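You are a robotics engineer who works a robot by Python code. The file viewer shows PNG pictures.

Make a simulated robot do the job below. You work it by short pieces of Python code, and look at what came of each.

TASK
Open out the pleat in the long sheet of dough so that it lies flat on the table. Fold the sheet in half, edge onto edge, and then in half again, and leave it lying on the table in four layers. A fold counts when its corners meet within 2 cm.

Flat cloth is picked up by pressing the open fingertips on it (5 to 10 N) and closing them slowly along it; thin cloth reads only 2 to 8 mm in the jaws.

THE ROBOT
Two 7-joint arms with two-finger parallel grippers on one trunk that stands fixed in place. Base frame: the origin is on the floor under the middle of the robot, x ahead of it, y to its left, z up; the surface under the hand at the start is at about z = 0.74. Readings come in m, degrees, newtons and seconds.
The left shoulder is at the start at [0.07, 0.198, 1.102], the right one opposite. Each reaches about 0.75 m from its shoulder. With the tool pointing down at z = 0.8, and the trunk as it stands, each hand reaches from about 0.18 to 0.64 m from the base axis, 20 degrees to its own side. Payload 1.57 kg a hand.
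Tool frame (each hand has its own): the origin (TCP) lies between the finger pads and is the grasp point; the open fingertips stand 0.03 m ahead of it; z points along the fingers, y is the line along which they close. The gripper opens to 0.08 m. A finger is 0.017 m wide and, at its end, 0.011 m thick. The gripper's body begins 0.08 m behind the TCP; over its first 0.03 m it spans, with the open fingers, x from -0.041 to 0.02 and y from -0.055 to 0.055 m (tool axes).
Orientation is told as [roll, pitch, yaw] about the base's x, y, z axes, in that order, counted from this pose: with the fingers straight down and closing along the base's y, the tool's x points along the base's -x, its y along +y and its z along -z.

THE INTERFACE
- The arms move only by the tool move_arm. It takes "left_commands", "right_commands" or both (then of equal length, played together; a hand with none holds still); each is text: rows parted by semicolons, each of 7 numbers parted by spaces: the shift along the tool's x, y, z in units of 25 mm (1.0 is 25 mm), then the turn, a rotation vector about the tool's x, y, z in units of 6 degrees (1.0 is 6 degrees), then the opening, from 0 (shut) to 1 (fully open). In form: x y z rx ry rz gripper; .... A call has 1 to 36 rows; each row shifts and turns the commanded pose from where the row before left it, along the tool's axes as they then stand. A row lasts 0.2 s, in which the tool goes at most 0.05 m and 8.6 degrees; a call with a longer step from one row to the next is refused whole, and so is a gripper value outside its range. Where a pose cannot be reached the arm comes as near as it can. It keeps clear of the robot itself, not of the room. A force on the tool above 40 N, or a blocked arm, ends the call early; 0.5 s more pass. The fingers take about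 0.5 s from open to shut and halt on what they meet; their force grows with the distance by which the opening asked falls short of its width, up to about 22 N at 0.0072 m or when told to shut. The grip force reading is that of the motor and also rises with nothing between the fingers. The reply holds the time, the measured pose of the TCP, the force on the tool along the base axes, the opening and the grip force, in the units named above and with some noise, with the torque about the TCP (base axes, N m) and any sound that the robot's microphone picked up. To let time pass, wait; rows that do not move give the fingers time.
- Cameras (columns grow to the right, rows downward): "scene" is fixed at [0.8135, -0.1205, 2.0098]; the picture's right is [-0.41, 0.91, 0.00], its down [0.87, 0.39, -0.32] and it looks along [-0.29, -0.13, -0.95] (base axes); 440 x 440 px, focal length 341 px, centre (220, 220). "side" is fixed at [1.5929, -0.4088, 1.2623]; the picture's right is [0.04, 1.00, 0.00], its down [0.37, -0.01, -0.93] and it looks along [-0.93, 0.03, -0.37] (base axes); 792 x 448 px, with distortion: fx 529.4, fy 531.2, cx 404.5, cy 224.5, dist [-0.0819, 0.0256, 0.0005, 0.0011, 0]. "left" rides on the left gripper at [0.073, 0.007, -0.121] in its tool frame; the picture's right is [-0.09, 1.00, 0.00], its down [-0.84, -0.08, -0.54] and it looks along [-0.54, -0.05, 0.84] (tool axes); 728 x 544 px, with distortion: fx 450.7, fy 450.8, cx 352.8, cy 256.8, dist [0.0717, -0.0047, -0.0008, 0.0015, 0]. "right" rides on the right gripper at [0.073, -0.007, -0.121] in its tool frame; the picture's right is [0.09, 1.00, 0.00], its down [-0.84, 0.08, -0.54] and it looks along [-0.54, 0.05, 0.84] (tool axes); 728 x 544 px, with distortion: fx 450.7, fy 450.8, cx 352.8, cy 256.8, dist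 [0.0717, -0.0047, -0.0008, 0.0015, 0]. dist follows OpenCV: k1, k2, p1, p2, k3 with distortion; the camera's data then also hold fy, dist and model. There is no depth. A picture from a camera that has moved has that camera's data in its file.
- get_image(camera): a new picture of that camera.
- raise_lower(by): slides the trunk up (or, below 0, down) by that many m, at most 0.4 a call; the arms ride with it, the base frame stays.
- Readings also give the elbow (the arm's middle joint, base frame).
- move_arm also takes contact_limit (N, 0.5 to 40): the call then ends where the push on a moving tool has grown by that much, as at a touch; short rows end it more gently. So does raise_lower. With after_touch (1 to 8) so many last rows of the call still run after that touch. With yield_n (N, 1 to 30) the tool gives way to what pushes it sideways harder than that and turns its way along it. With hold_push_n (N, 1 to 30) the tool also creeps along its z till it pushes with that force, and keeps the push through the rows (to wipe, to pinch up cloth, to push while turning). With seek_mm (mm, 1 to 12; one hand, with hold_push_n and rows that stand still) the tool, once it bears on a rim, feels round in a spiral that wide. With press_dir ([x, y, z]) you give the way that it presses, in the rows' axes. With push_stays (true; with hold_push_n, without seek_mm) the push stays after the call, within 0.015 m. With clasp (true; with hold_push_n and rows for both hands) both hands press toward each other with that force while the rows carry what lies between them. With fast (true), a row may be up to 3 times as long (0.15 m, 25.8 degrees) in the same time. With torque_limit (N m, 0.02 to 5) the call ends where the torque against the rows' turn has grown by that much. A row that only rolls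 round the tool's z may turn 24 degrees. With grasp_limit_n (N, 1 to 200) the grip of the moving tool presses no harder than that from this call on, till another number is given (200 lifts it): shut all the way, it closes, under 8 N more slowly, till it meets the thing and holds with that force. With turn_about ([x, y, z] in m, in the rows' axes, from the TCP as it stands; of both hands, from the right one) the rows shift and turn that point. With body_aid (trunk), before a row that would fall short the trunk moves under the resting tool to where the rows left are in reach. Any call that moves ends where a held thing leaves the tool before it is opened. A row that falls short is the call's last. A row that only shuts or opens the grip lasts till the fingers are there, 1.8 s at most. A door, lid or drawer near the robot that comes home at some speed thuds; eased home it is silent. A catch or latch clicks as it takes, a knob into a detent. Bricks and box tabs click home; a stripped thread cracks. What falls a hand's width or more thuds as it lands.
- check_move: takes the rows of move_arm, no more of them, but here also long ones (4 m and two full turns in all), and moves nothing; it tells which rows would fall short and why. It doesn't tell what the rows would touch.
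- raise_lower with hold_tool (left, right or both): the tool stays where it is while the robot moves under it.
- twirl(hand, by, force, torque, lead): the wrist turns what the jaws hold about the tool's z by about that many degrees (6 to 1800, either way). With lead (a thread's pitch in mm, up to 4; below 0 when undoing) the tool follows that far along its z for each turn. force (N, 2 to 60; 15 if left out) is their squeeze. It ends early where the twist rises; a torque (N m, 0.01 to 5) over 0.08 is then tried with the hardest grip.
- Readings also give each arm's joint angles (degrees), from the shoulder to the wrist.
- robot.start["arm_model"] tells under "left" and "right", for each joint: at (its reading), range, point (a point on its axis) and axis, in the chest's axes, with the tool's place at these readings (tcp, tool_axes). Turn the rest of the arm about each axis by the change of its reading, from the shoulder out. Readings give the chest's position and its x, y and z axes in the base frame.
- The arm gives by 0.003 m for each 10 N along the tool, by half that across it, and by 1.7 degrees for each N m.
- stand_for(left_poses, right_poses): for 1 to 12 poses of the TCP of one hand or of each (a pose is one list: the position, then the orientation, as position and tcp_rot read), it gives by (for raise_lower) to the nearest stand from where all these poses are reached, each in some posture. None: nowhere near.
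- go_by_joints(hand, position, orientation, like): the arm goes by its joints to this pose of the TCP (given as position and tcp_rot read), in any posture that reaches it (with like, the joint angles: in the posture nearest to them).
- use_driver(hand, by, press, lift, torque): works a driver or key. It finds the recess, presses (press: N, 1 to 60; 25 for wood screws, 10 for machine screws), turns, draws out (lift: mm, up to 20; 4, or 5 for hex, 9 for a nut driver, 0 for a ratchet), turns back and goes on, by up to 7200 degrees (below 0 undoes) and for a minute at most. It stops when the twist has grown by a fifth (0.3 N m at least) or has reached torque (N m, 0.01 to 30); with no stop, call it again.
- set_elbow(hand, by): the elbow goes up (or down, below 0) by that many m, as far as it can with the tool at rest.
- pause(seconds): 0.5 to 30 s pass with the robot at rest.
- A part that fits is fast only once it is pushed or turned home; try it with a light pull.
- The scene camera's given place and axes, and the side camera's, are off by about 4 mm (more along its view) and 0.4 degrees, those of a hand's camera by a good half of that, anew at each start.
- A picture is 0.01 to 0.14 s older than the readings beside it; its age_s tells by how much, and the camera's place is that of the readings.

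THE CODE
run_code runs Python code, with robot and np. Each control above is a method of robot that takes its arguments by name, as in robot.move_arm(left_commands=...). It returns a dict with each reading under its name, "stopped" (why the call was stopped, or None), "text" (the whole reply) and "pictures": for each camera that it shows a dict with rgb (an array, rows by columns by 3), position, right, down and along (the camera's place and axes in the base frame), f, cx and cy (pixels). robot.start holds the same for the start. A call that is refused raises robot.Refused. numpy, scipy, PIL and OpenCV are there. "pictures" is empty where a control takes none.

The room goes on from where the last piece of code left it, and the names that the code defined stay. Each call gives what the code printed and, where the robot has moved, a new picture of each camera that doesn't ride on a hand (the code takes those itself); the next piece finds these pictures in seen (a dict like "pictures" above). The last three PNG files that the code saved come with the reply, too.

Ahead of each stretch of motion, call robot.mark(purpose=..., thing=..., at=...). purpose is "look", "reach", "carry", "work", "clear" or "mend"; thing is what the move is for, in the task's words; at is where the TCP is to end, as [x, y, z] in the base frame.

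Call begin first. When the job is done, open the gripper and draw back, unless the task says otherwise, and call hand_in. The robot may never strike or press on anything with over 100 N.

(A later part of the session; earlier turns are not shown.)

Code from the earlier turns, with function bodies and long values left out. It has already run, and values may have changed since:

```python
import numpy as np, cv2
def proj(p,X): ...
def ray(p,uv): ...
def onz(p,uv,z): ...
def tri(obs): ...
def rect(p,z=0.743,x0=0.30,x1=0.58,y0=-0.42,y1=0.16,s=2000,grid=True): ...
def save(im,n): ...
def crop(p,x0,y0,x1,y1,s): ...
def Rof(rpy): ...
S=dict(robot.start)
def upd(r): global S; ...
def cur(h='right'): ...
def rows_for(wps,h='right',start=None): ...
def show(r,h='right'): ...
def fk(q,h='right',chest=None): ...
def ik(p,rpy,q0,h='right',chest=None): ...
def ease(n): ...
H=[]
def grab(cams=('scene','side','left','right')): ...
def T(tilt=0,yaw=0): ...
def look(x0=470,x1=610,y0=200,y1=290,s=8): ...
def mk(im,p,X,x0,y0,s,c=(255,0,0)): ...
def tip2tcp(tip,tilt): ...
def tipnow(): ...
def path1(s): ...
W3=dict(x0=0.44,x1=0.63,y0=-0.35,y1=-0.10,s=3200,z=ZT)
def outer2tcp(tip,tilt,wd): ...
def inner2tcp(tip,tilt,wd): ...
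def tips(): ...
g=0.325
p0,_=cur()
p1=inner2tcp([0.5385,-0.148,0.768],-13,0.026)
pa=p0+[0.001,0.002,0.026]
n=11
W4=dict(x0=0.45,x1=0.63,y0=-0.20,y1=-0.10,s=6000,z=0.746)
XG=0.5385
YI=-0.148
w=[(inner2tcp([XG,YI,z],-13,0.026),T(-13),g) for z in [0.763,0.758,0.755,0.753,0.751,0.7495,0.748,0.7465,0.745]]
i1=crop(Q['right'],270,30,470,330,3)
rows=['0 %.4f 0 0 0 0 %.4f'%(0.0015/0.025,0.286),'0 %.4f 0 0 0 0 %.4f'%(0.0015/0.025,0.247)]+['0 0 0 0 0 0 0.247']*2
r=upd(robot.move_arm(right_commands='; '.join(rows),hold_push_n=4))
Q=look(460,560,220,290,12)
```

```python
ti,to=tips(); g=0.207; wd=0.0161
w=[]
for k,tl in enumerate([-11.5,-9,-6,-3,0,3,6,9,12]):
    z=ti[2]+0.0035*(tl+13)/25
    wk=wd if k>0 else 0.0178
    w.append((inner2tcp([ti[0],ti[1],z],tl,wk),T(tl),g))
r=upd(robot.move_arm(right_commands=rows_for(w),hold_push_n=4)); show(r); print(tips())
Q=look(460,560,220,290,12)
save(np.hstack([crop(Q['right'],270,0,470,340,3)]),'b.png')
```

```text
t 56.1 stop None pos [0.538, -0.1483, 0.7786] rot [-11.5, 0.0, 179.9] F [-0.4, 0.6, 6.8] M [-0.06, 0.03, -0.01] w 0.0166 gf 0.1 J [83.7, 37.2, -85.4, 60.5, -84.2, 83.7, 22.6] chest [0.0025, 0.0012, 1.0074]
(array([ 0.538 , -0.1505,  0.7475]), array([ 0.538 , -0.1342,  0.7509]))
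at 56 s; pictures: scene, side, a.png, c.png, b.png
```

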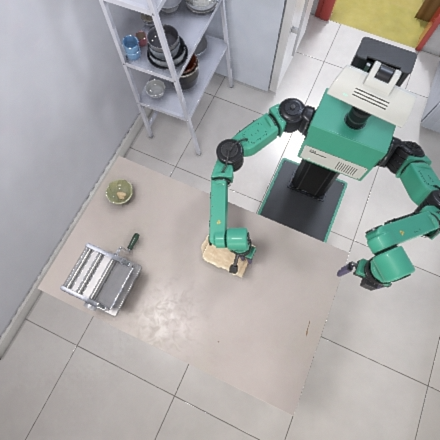

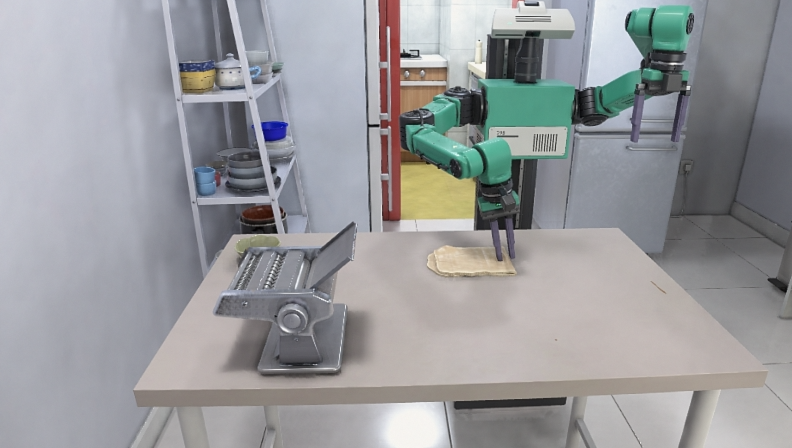

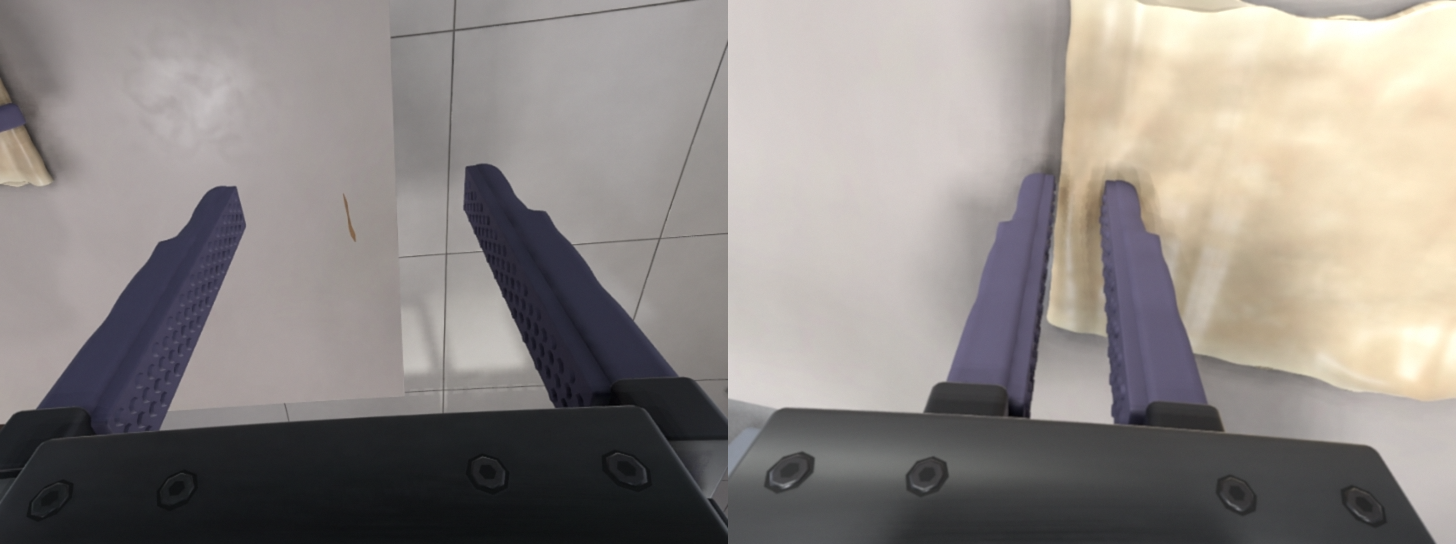

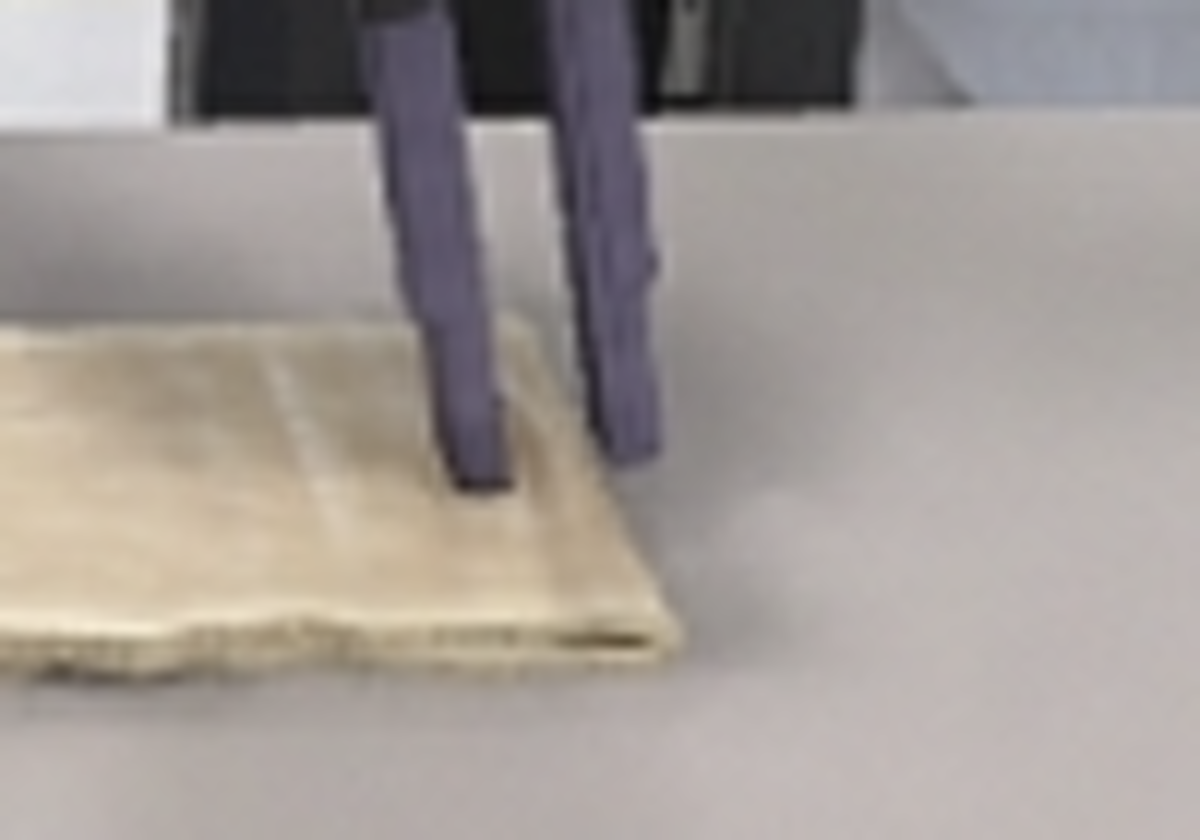

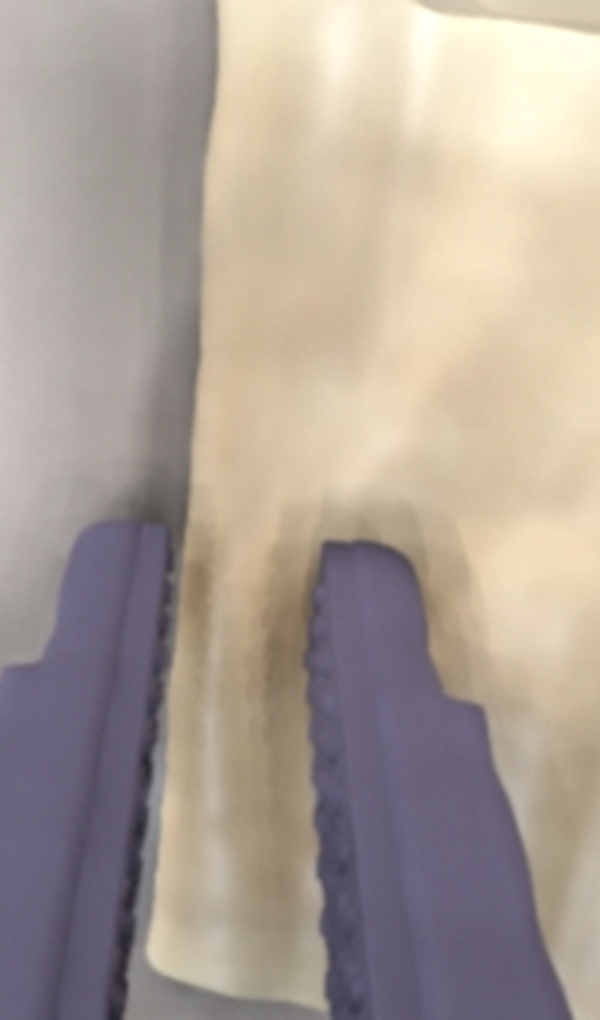

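```python
Qa=H[-3]
save(np.hstack([rect(Q['left'],**W4),rect(Q['right'],**W4)]),'b.png')
Qb=[h for h in H if 'left' in h][-2]
save(np.hstack([crop(Qb['left'],0,50,80,200,7),crop(Q['left'],0,50,80,200,7)]),'a.png')
save(np.vstack([crop(Qb['side'],420,235,530,285,10),crop(Q['side'],420,235,530,285,10)]),'c.png')
print(Q['right']['position'],Q['left']['position'])
```

```text
[ 0.6092 -0.1664  0.8989] [0.448  0.1722 1.161 ]
at 56 s; pictures: b.png, a.png, c.png
```

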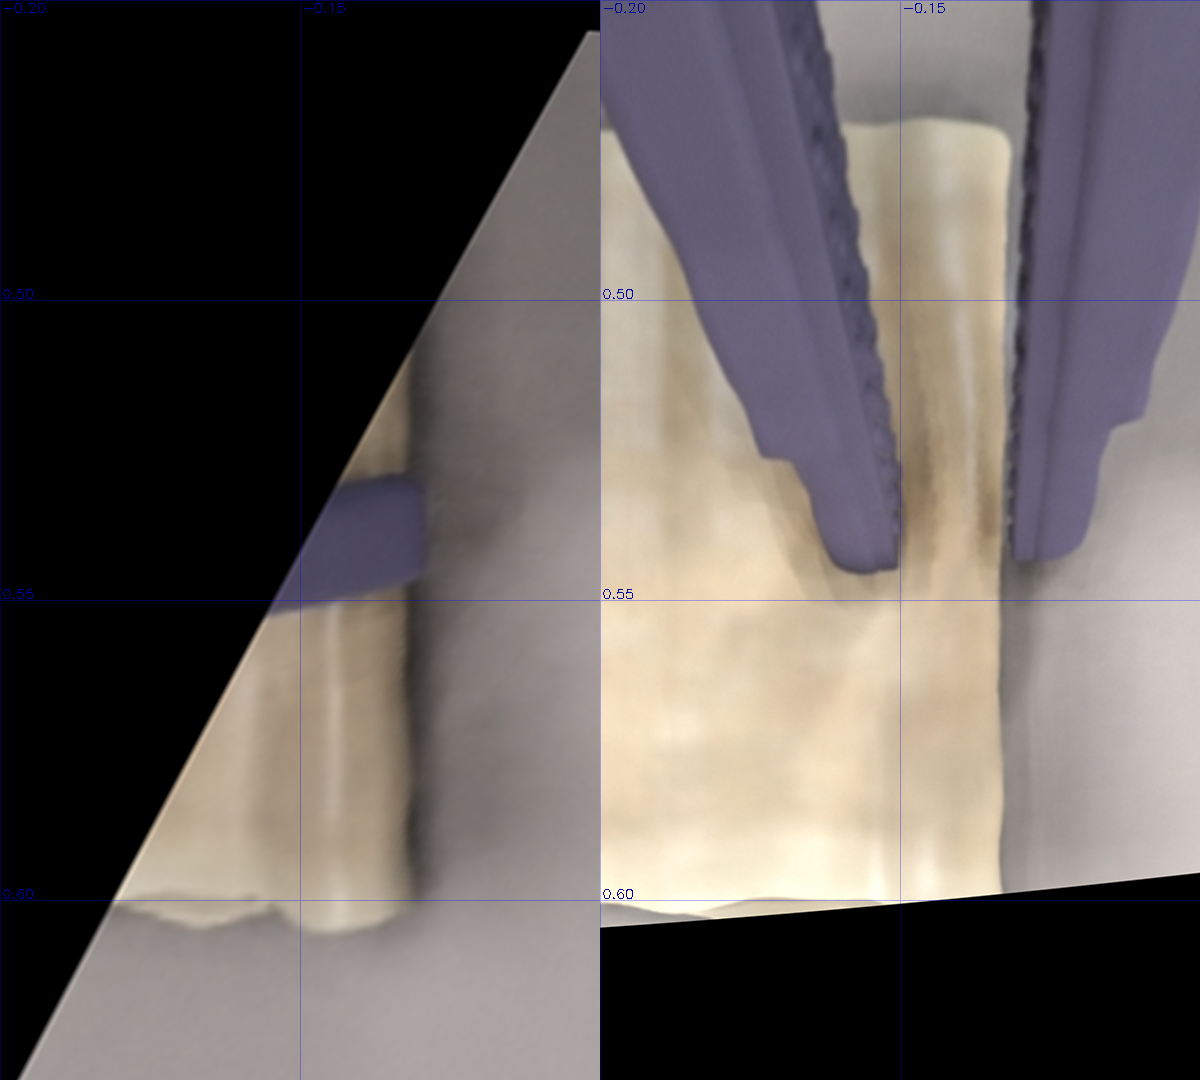

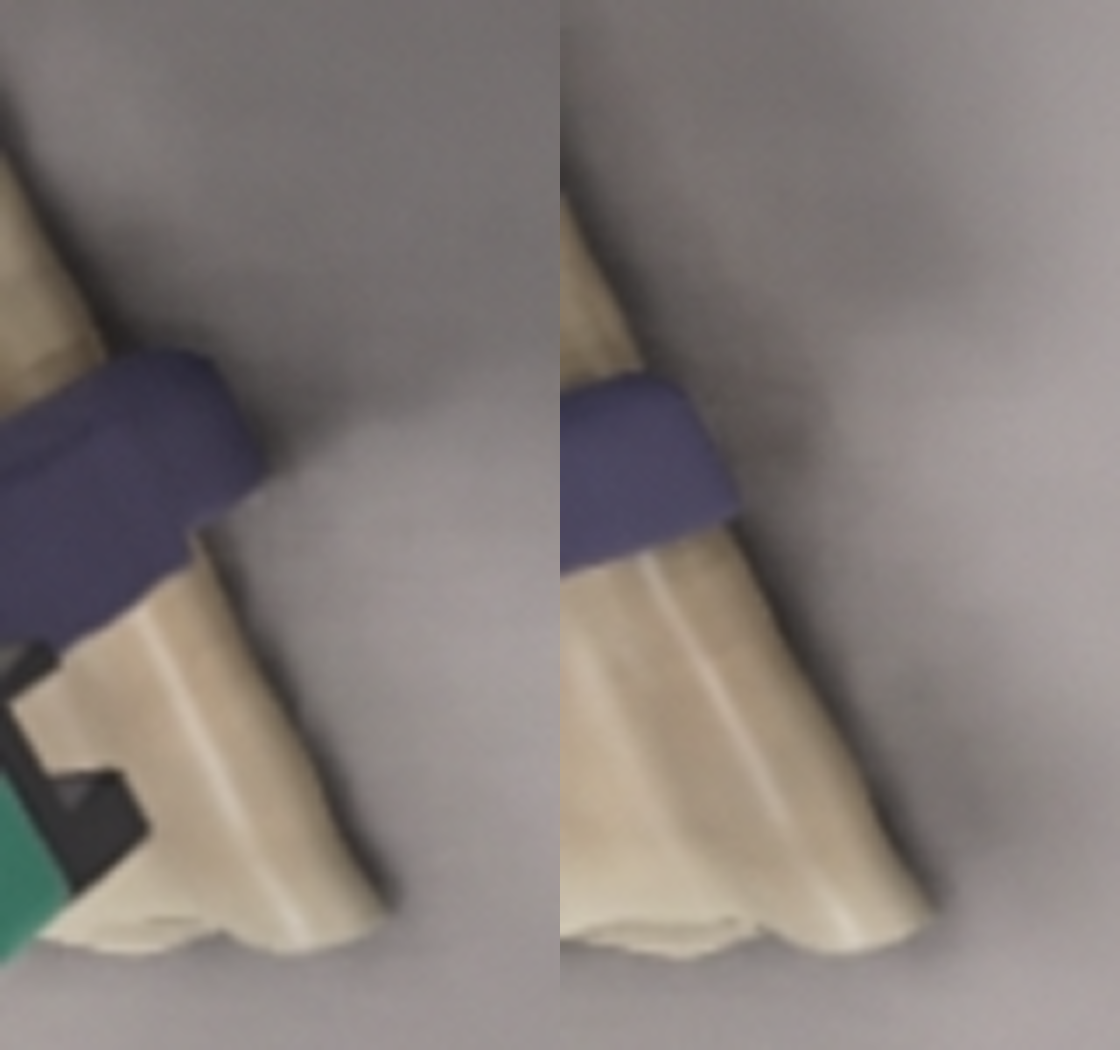

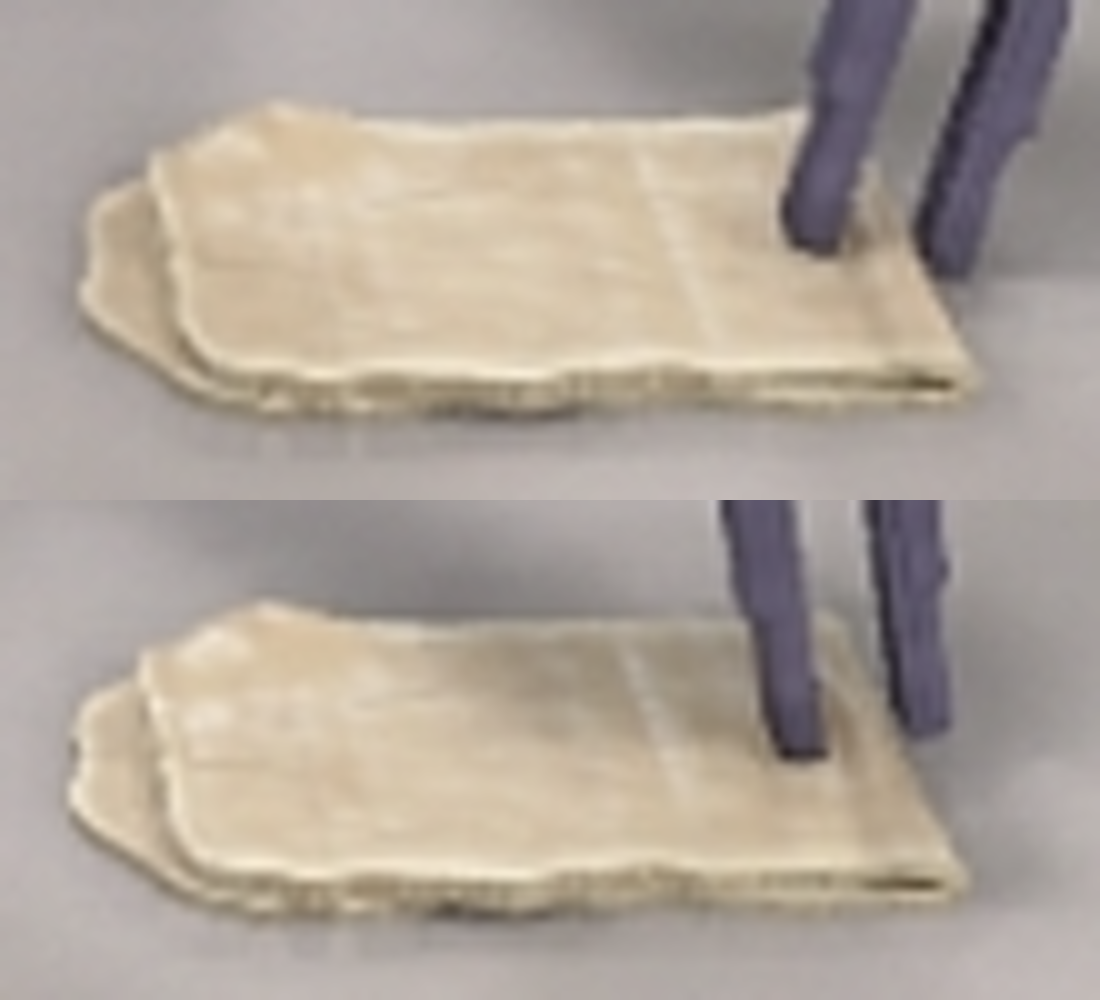

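```python
robot.mark(purpose='reach',thing='folded edge of the sheet of dough',at=[float(v) for v in inner2tcp([0.538,-0.1505,0.747],-14,0.008)])
ti,to=tips(); g=0.28; wd=0.0224
w=[]
for tl,z,wk in [(10,0.7505,0.0195),(5,0.7515,wd),(-1,0.752,wd),(-7,0.752,wd),(-12,0.7515,wd),(-14,0.7505,wd)]:
    w.append((inner2tcp([ti[0],ti[1],z],tl,wk),T(tl),g))
r=upd(robot.move_arm(right_commands=rows_for(w))); show(r); print(tips())
rows=['0 0 0 0 0 0 %.3f'%g]*3
for gg in [0.24,0.20,0.16]:
    rows.append('0 %.4f 0 0 0 0 %.3f'%(0.0016/0.025,gg))
rows+=['0 0 0 0 0 0 0.16']*2
r=upd(robot.move_arm(right_commands='; '.join(rows),hold_push_n=6)); show(r); print(tips())
Q=look(460,560,220,290,12)
save(np.hstack([crop(Q['right'],270,0,470,350,3),crop(Q['left'],0,50,80,200,7)]),'b.png')
```

```text
t 57.6 stop None pos [0.5387, -0.1311, 0.775] rot [13.7, 0.0, 179.7] F [0.8, -0.2, 1.8] M [-0.04, 0.01, 0.01] w 0.0223 gf 0.1 J [90.9, 20.8, -95.5, 54.1, -97.8, 93.8, 33.5] chest [0.0037, 0.0003, 1.0066]
(array([ 0.5386, -0.149 ,  0.7485]), array([ 0.5387, -0.1274,  0.7432]))
t 59.3 stop None pos [0.5381, -0.1361, 0.7727] rot [13.9, 0.0, -179.9] F [0.1, 3.5, 3.0] M [0.08, -0.01, 0.01] w 0.0129 gf 1.3 J [90.9, 21.4, -95.7, 54.6, -97.9, 93.5, 33.0] chest [0.0029, 0.0007, 1.0074]
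(array([ 0.5381, -0.1496,  0.7451]), array([ 0.5381, -0.137 ,  0.742 ]))
at 59 s; pictures: scene, side, a.png, c.png, b.png
```

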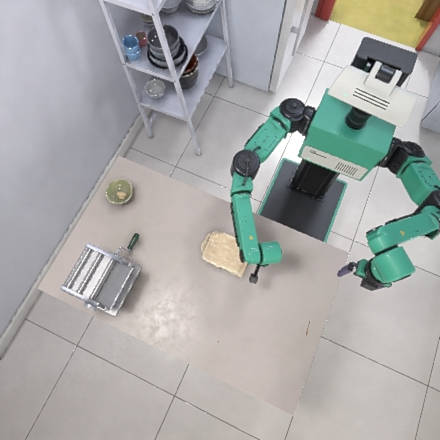

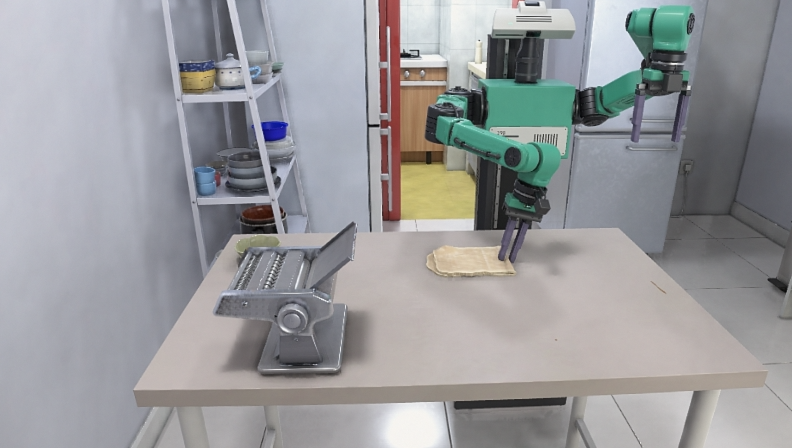

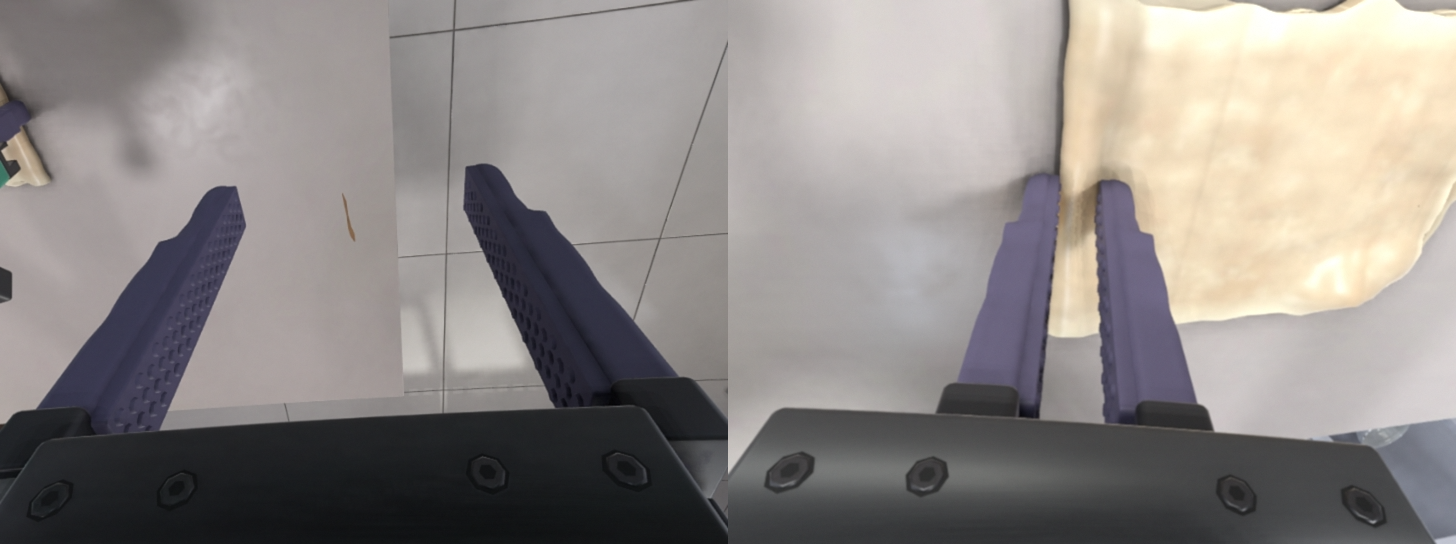

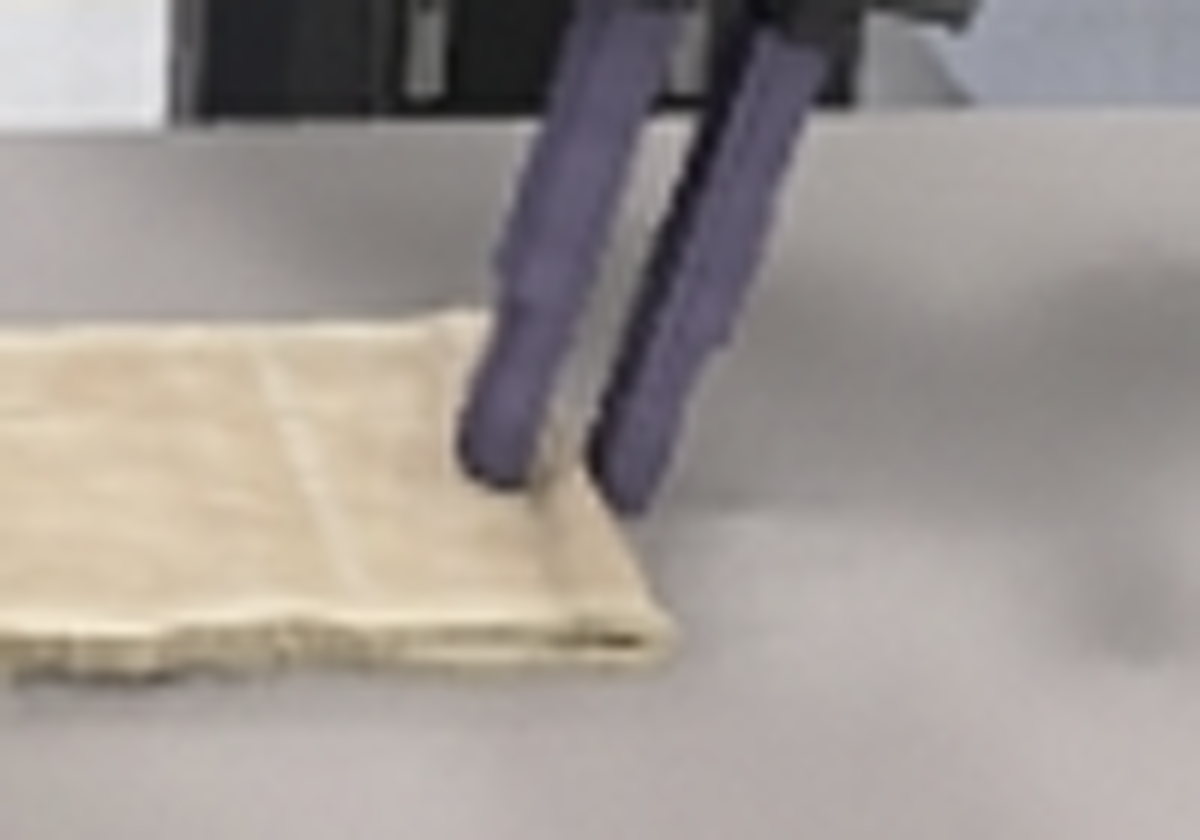

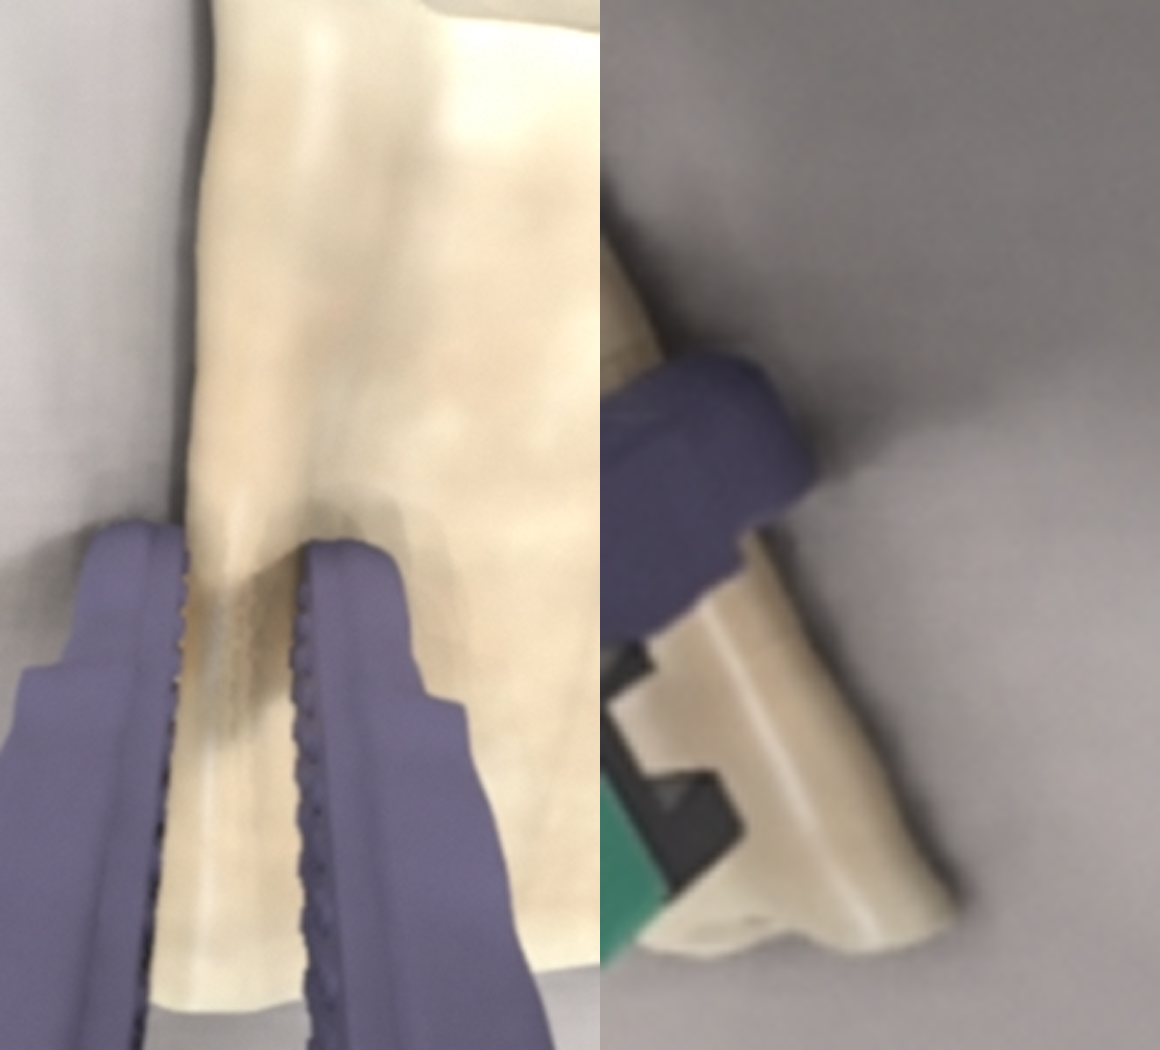

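```python
ti,to=tips()
w=[]
for tl,gg,wk,dz in [(-11.5,0.16,0.0129,0.0003),(-8.5,0.12,0.012,0.0007),(-5.5,0.12,0.0105,0.0012),(-2.5,0.08,0.0095,0.0017),(0,0.04,0.0085,0.002),(2,0,0.008,0.0023),(2,0,0.008,0.0023),(2,0,0.008,0.0023)]:
    w.append((inner2tcp([ti[0],ti[1],ti[2]+dz],tl,wk),T(tl),gg))
r=upd(robot.move_arm(right_commands=rows_for(w),hold_push_n=5,grasp_limit_n=12)); show(r); print(tips())
Q=look(460,560,220,290,12)
save(np.hstack([crop(Q['right'],270,0,470,350,3),crop(Q['left'],0,50,80,200,7)]),'b.png')
```

```text
t 61.3 stop None pos [0.5387, -0.1482, 0.7778] rot [-1.9, -0.1, 179.7] F [0.2, 0.8, 4.1] M [-0.02, 0.03, 0.02] w 0.0049 gf 13.2 J [87.1, 32.8, -89.1, 59.6, -90.1, 87.3, 27.0] chest [0.0016, 0.0007, 1.0078]
(array([ 0.5386, -0.1497,  0.7477]), array([ 0.5387, -0.1448,  0.7479]))
at 61 s; pictures: scene, side, a.png, c.png, b.png
```

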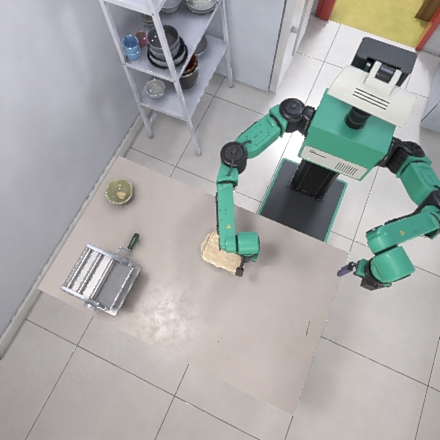

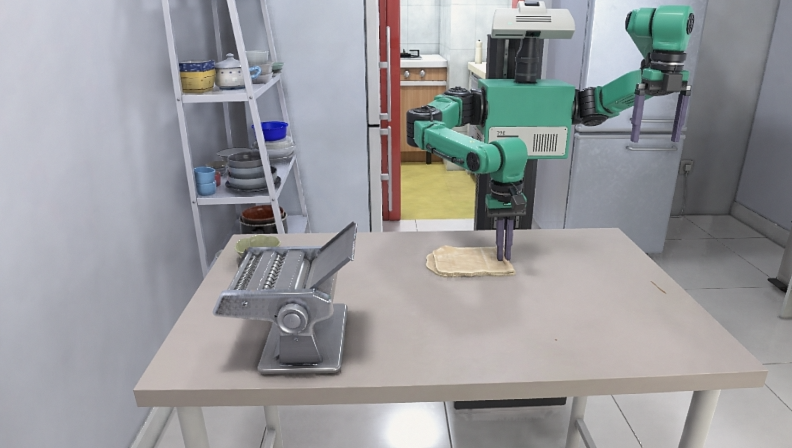

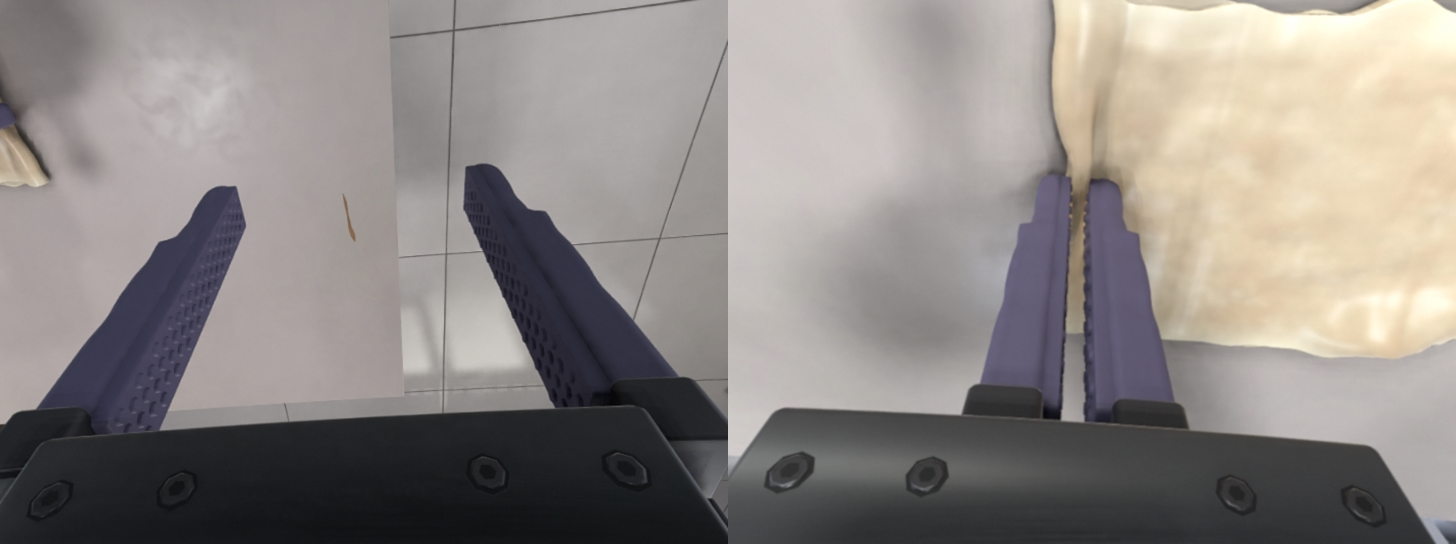

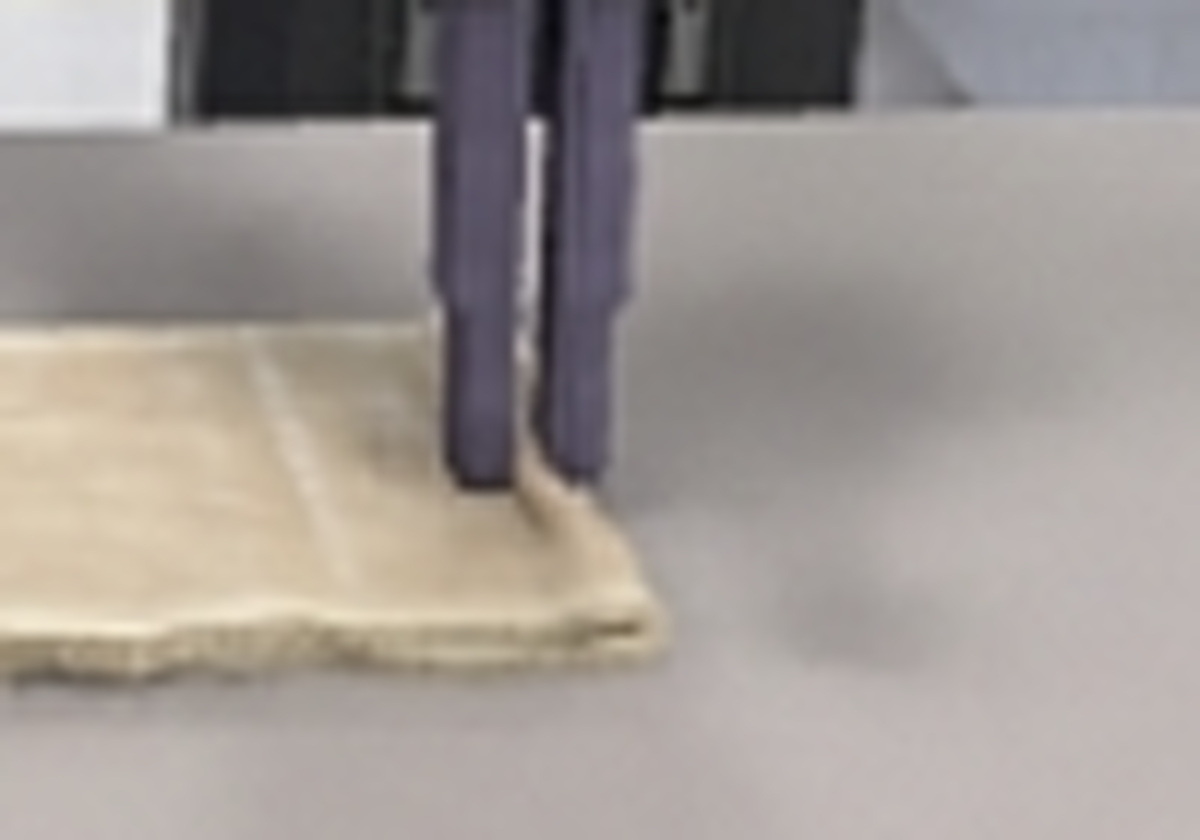

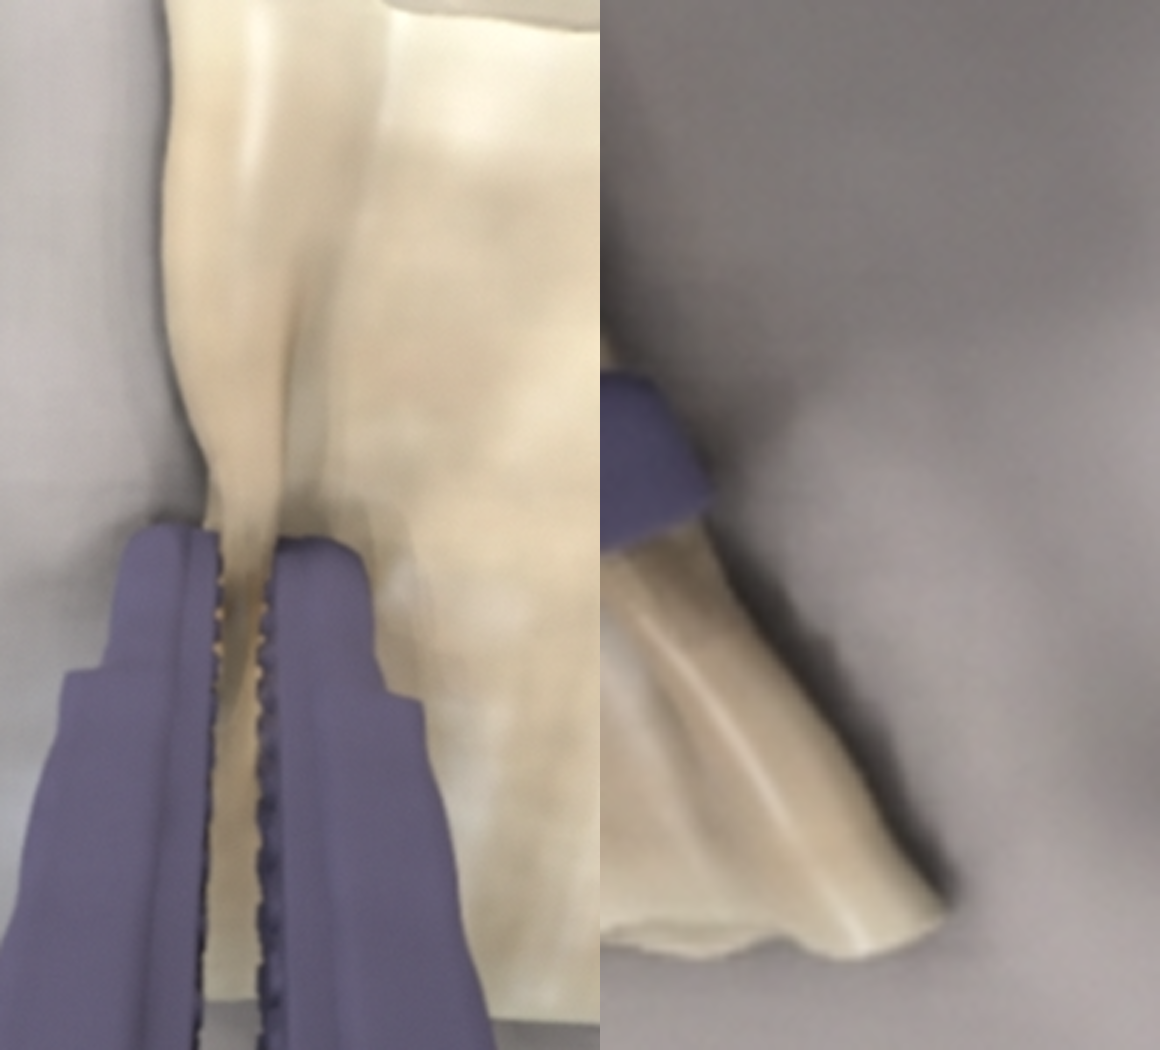

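```python
Q2=Q
t0=tipnow(); print(t0)
yE=-0.293; zE=0.759; hA=0.066
def path2(u):
    # u 0..1 ; first half a slack ramp, second half an ellipse
    if u<=0.5:
        s=u; zz=np.sin(np.pi*u); s=0.6*u+0.4*(0.5-0.5*np.cos(np.pi*u))
    else:
        zz=np.sin(np.pi*u); s=0.35*u+0.65*(0.5-0.5*np.cos(np.pi*u))
    return [0.5385,t0[1]+(yE-t0[1])*s,t0[2]+(zE-t0[2])*s+hA*zz], 2+33*u
us=0.80*ease(20)
w=[]
for u in us:
    tp,tl=path2(u); w.append((tip2tcp(tp,tl),T(tl),0))
tp,tl=path2(1.0); wend=(tip2tcp(tp,tl),T(tl),0); print(path2(0.5),path2(0.8))
c=robot.check_move(right_commands=rows_for(w+[wend]))['text']; print(c)
if 'every row' in c:
    robot.mark(purpose='work',thing='second fold of the sheet of dough',at=[float(v) for v in wend[0]])
    r=upd(robot.move_arm(right_commands=rows_for(w))); show(r); print(tipnow())
    Q=look(400,530,200,290,9)
    W3=dict(x0=0.44,x1=0.63,y0=-0.37,y1=-0.12,s=3200,z=0.746)
    save(np.vstack([np.hstack([rect(Q['scene'],**W3),rect(Q['right'],**W3)]),np.hstack([rect(Q2['scene'],**W3),rect(Q2['side'],**W3)])]),'b.png')
```

```text
[ 0.5387 -0.1472  0.7478]
([0.5385, np.float64(-0.2201025421396367), np.float64(0.8194082695946139)], 18.5) ([0.5385, np.float64(-0.27374494175656056), np.float64(0.7963168328328966)], 28.400000000000002)
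every row is in reach
t 65.5 stop None pos [0.5398, -0.289, 0.8191] rot [-28.4, 0.1, -179.7] F [0.7, 0.5, 0.1] M [-0.03, 0.01, -0.03] w 0.0046 gf 13.5 J [80.9, 50.1, -77.1, 43.1, -70.2, 93.3, -7.1] chest [0.0035, -0.0013, 1.0072]
[ 0.5398 -0.2747  0.7927]
at 66 s; pictures: scene, side, a.png, c.png, b.png
```

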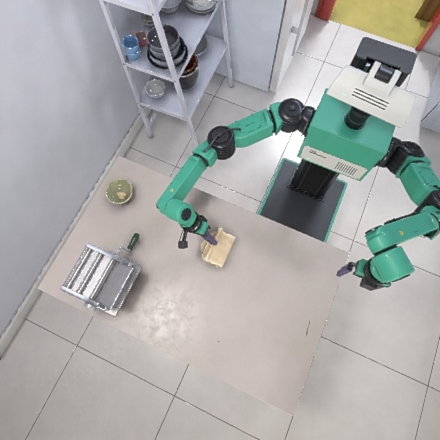

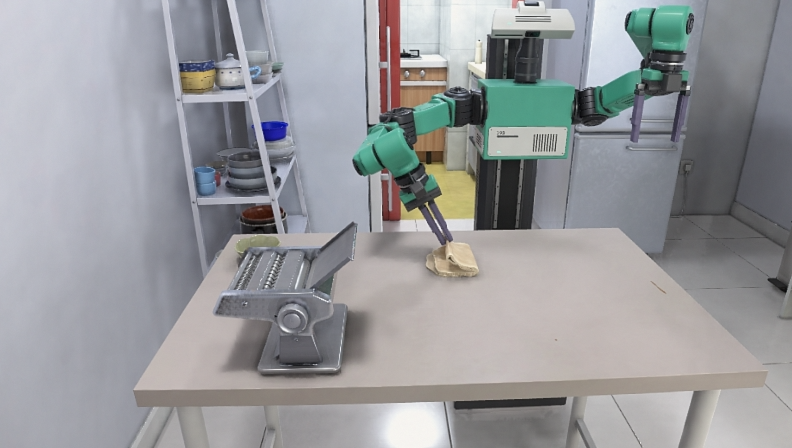

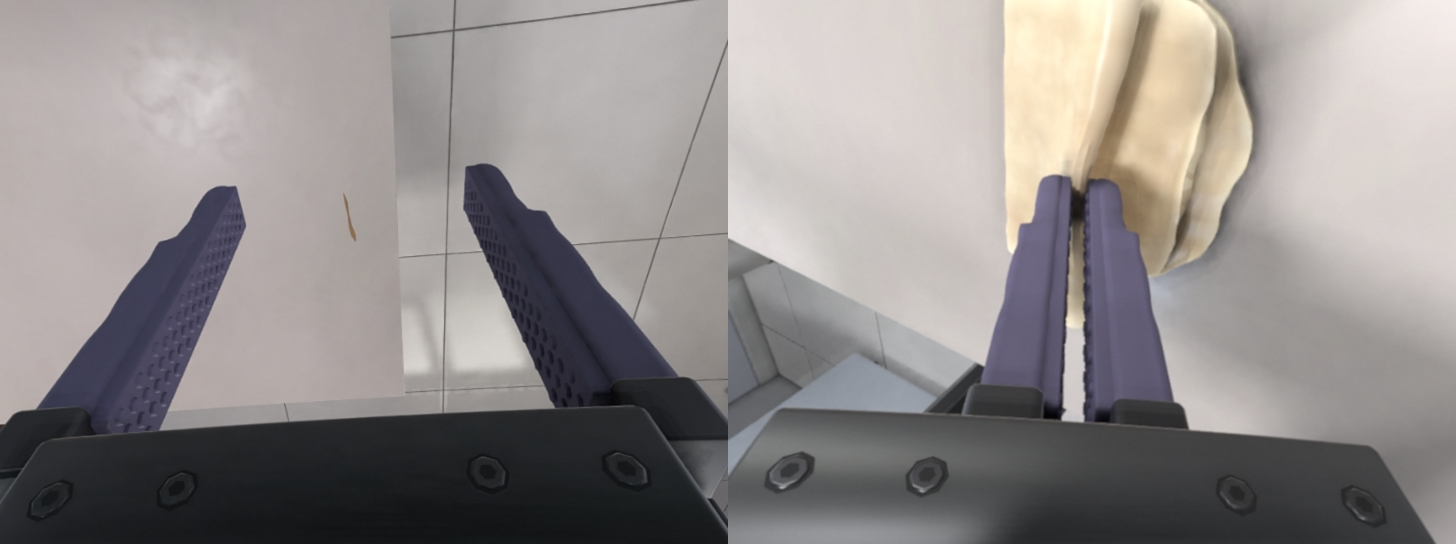

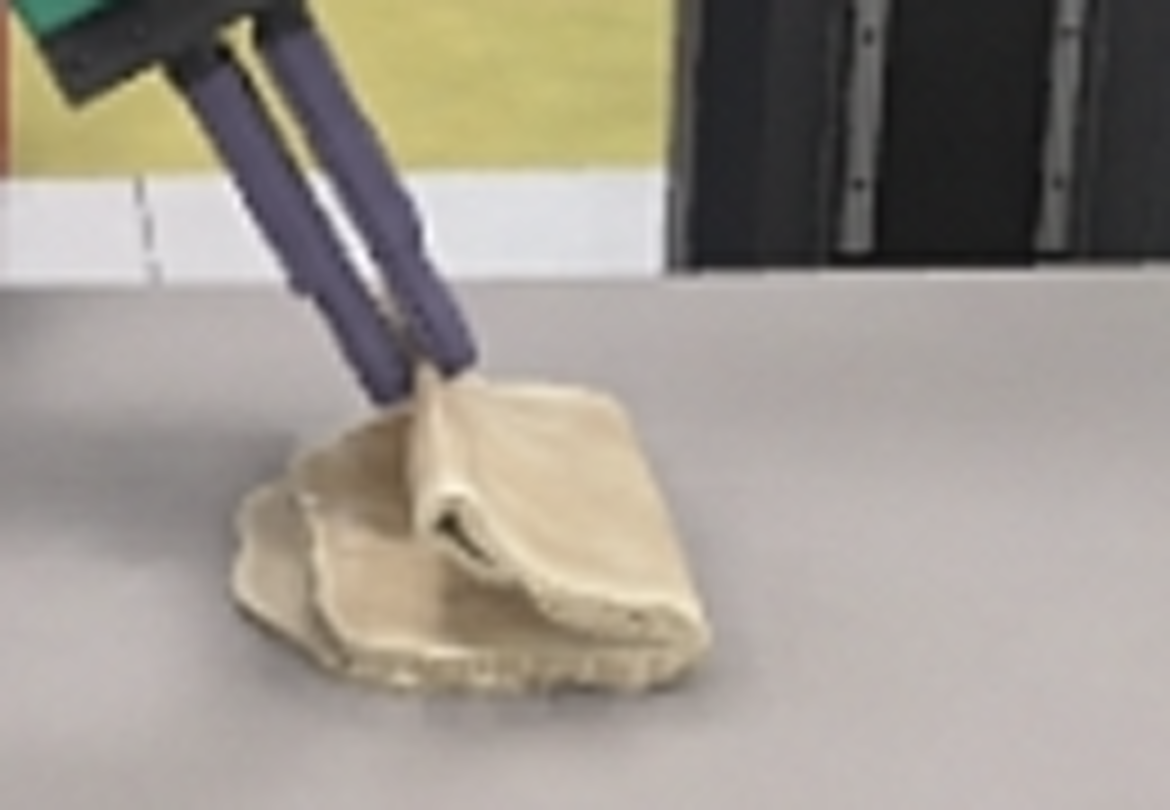

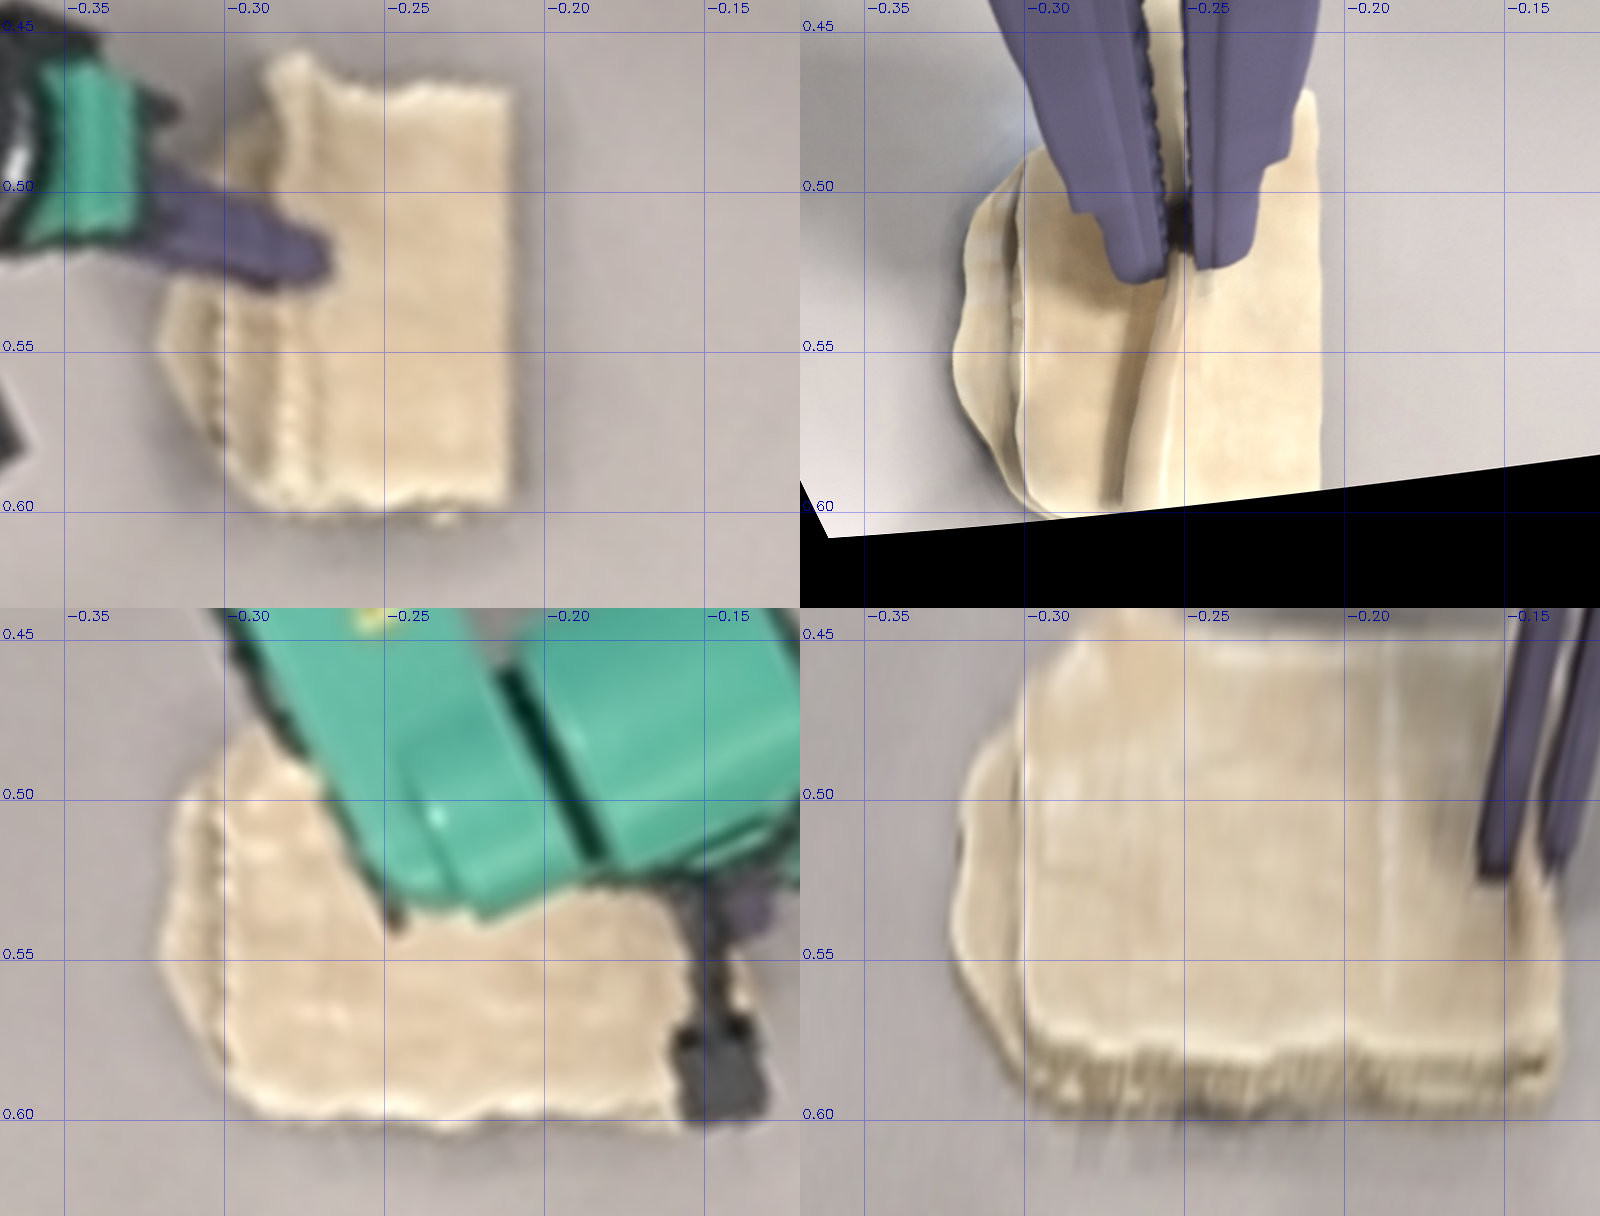

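```python
pts=[(0.540,-0.280,0.787,30),(0.5405,-0.2845,0.781,31.5),(0.541,-0.2885,0.775,33),(0.5415,-0.2915,0.769,34),(0.5415,-0.2935,0.764,35),(0.5415,-0.2945,0.761,35),(0.5415,-0.295,0.759,35)]
w=[(tip2tcp([x,y,z],tl),T(tl),0) for x,y,z,tl in pts]
r=upd(robot.move_arm(right_commands=rows_for(w),contact_limit=4)); show(r); print(tipnow())
Q=look(400,530,200,290,9)
save(np.hstack([rect(Q['scene'],**W3),rect(Q['right'],**W3)]),'b.png')
```

```text
t 67.9 stop None pos [0.5397, -0.3118, 0.783] rot [-35.1, -0.1, 179.6] F [0.0, 0.7, 0.1] M [-0.04, 0.04, 0.02] w 0.0046 gf 13.0 J [75.5, 45.8, -75.7, 27.6, -64.9, 94.5, -19.2] chest [0.0033, -0.0011, 1.0073]
[ 0.5398 -0.2945  0.7585]
at 68 s; pictures: scene, side, a.png, c.png, b.png
```

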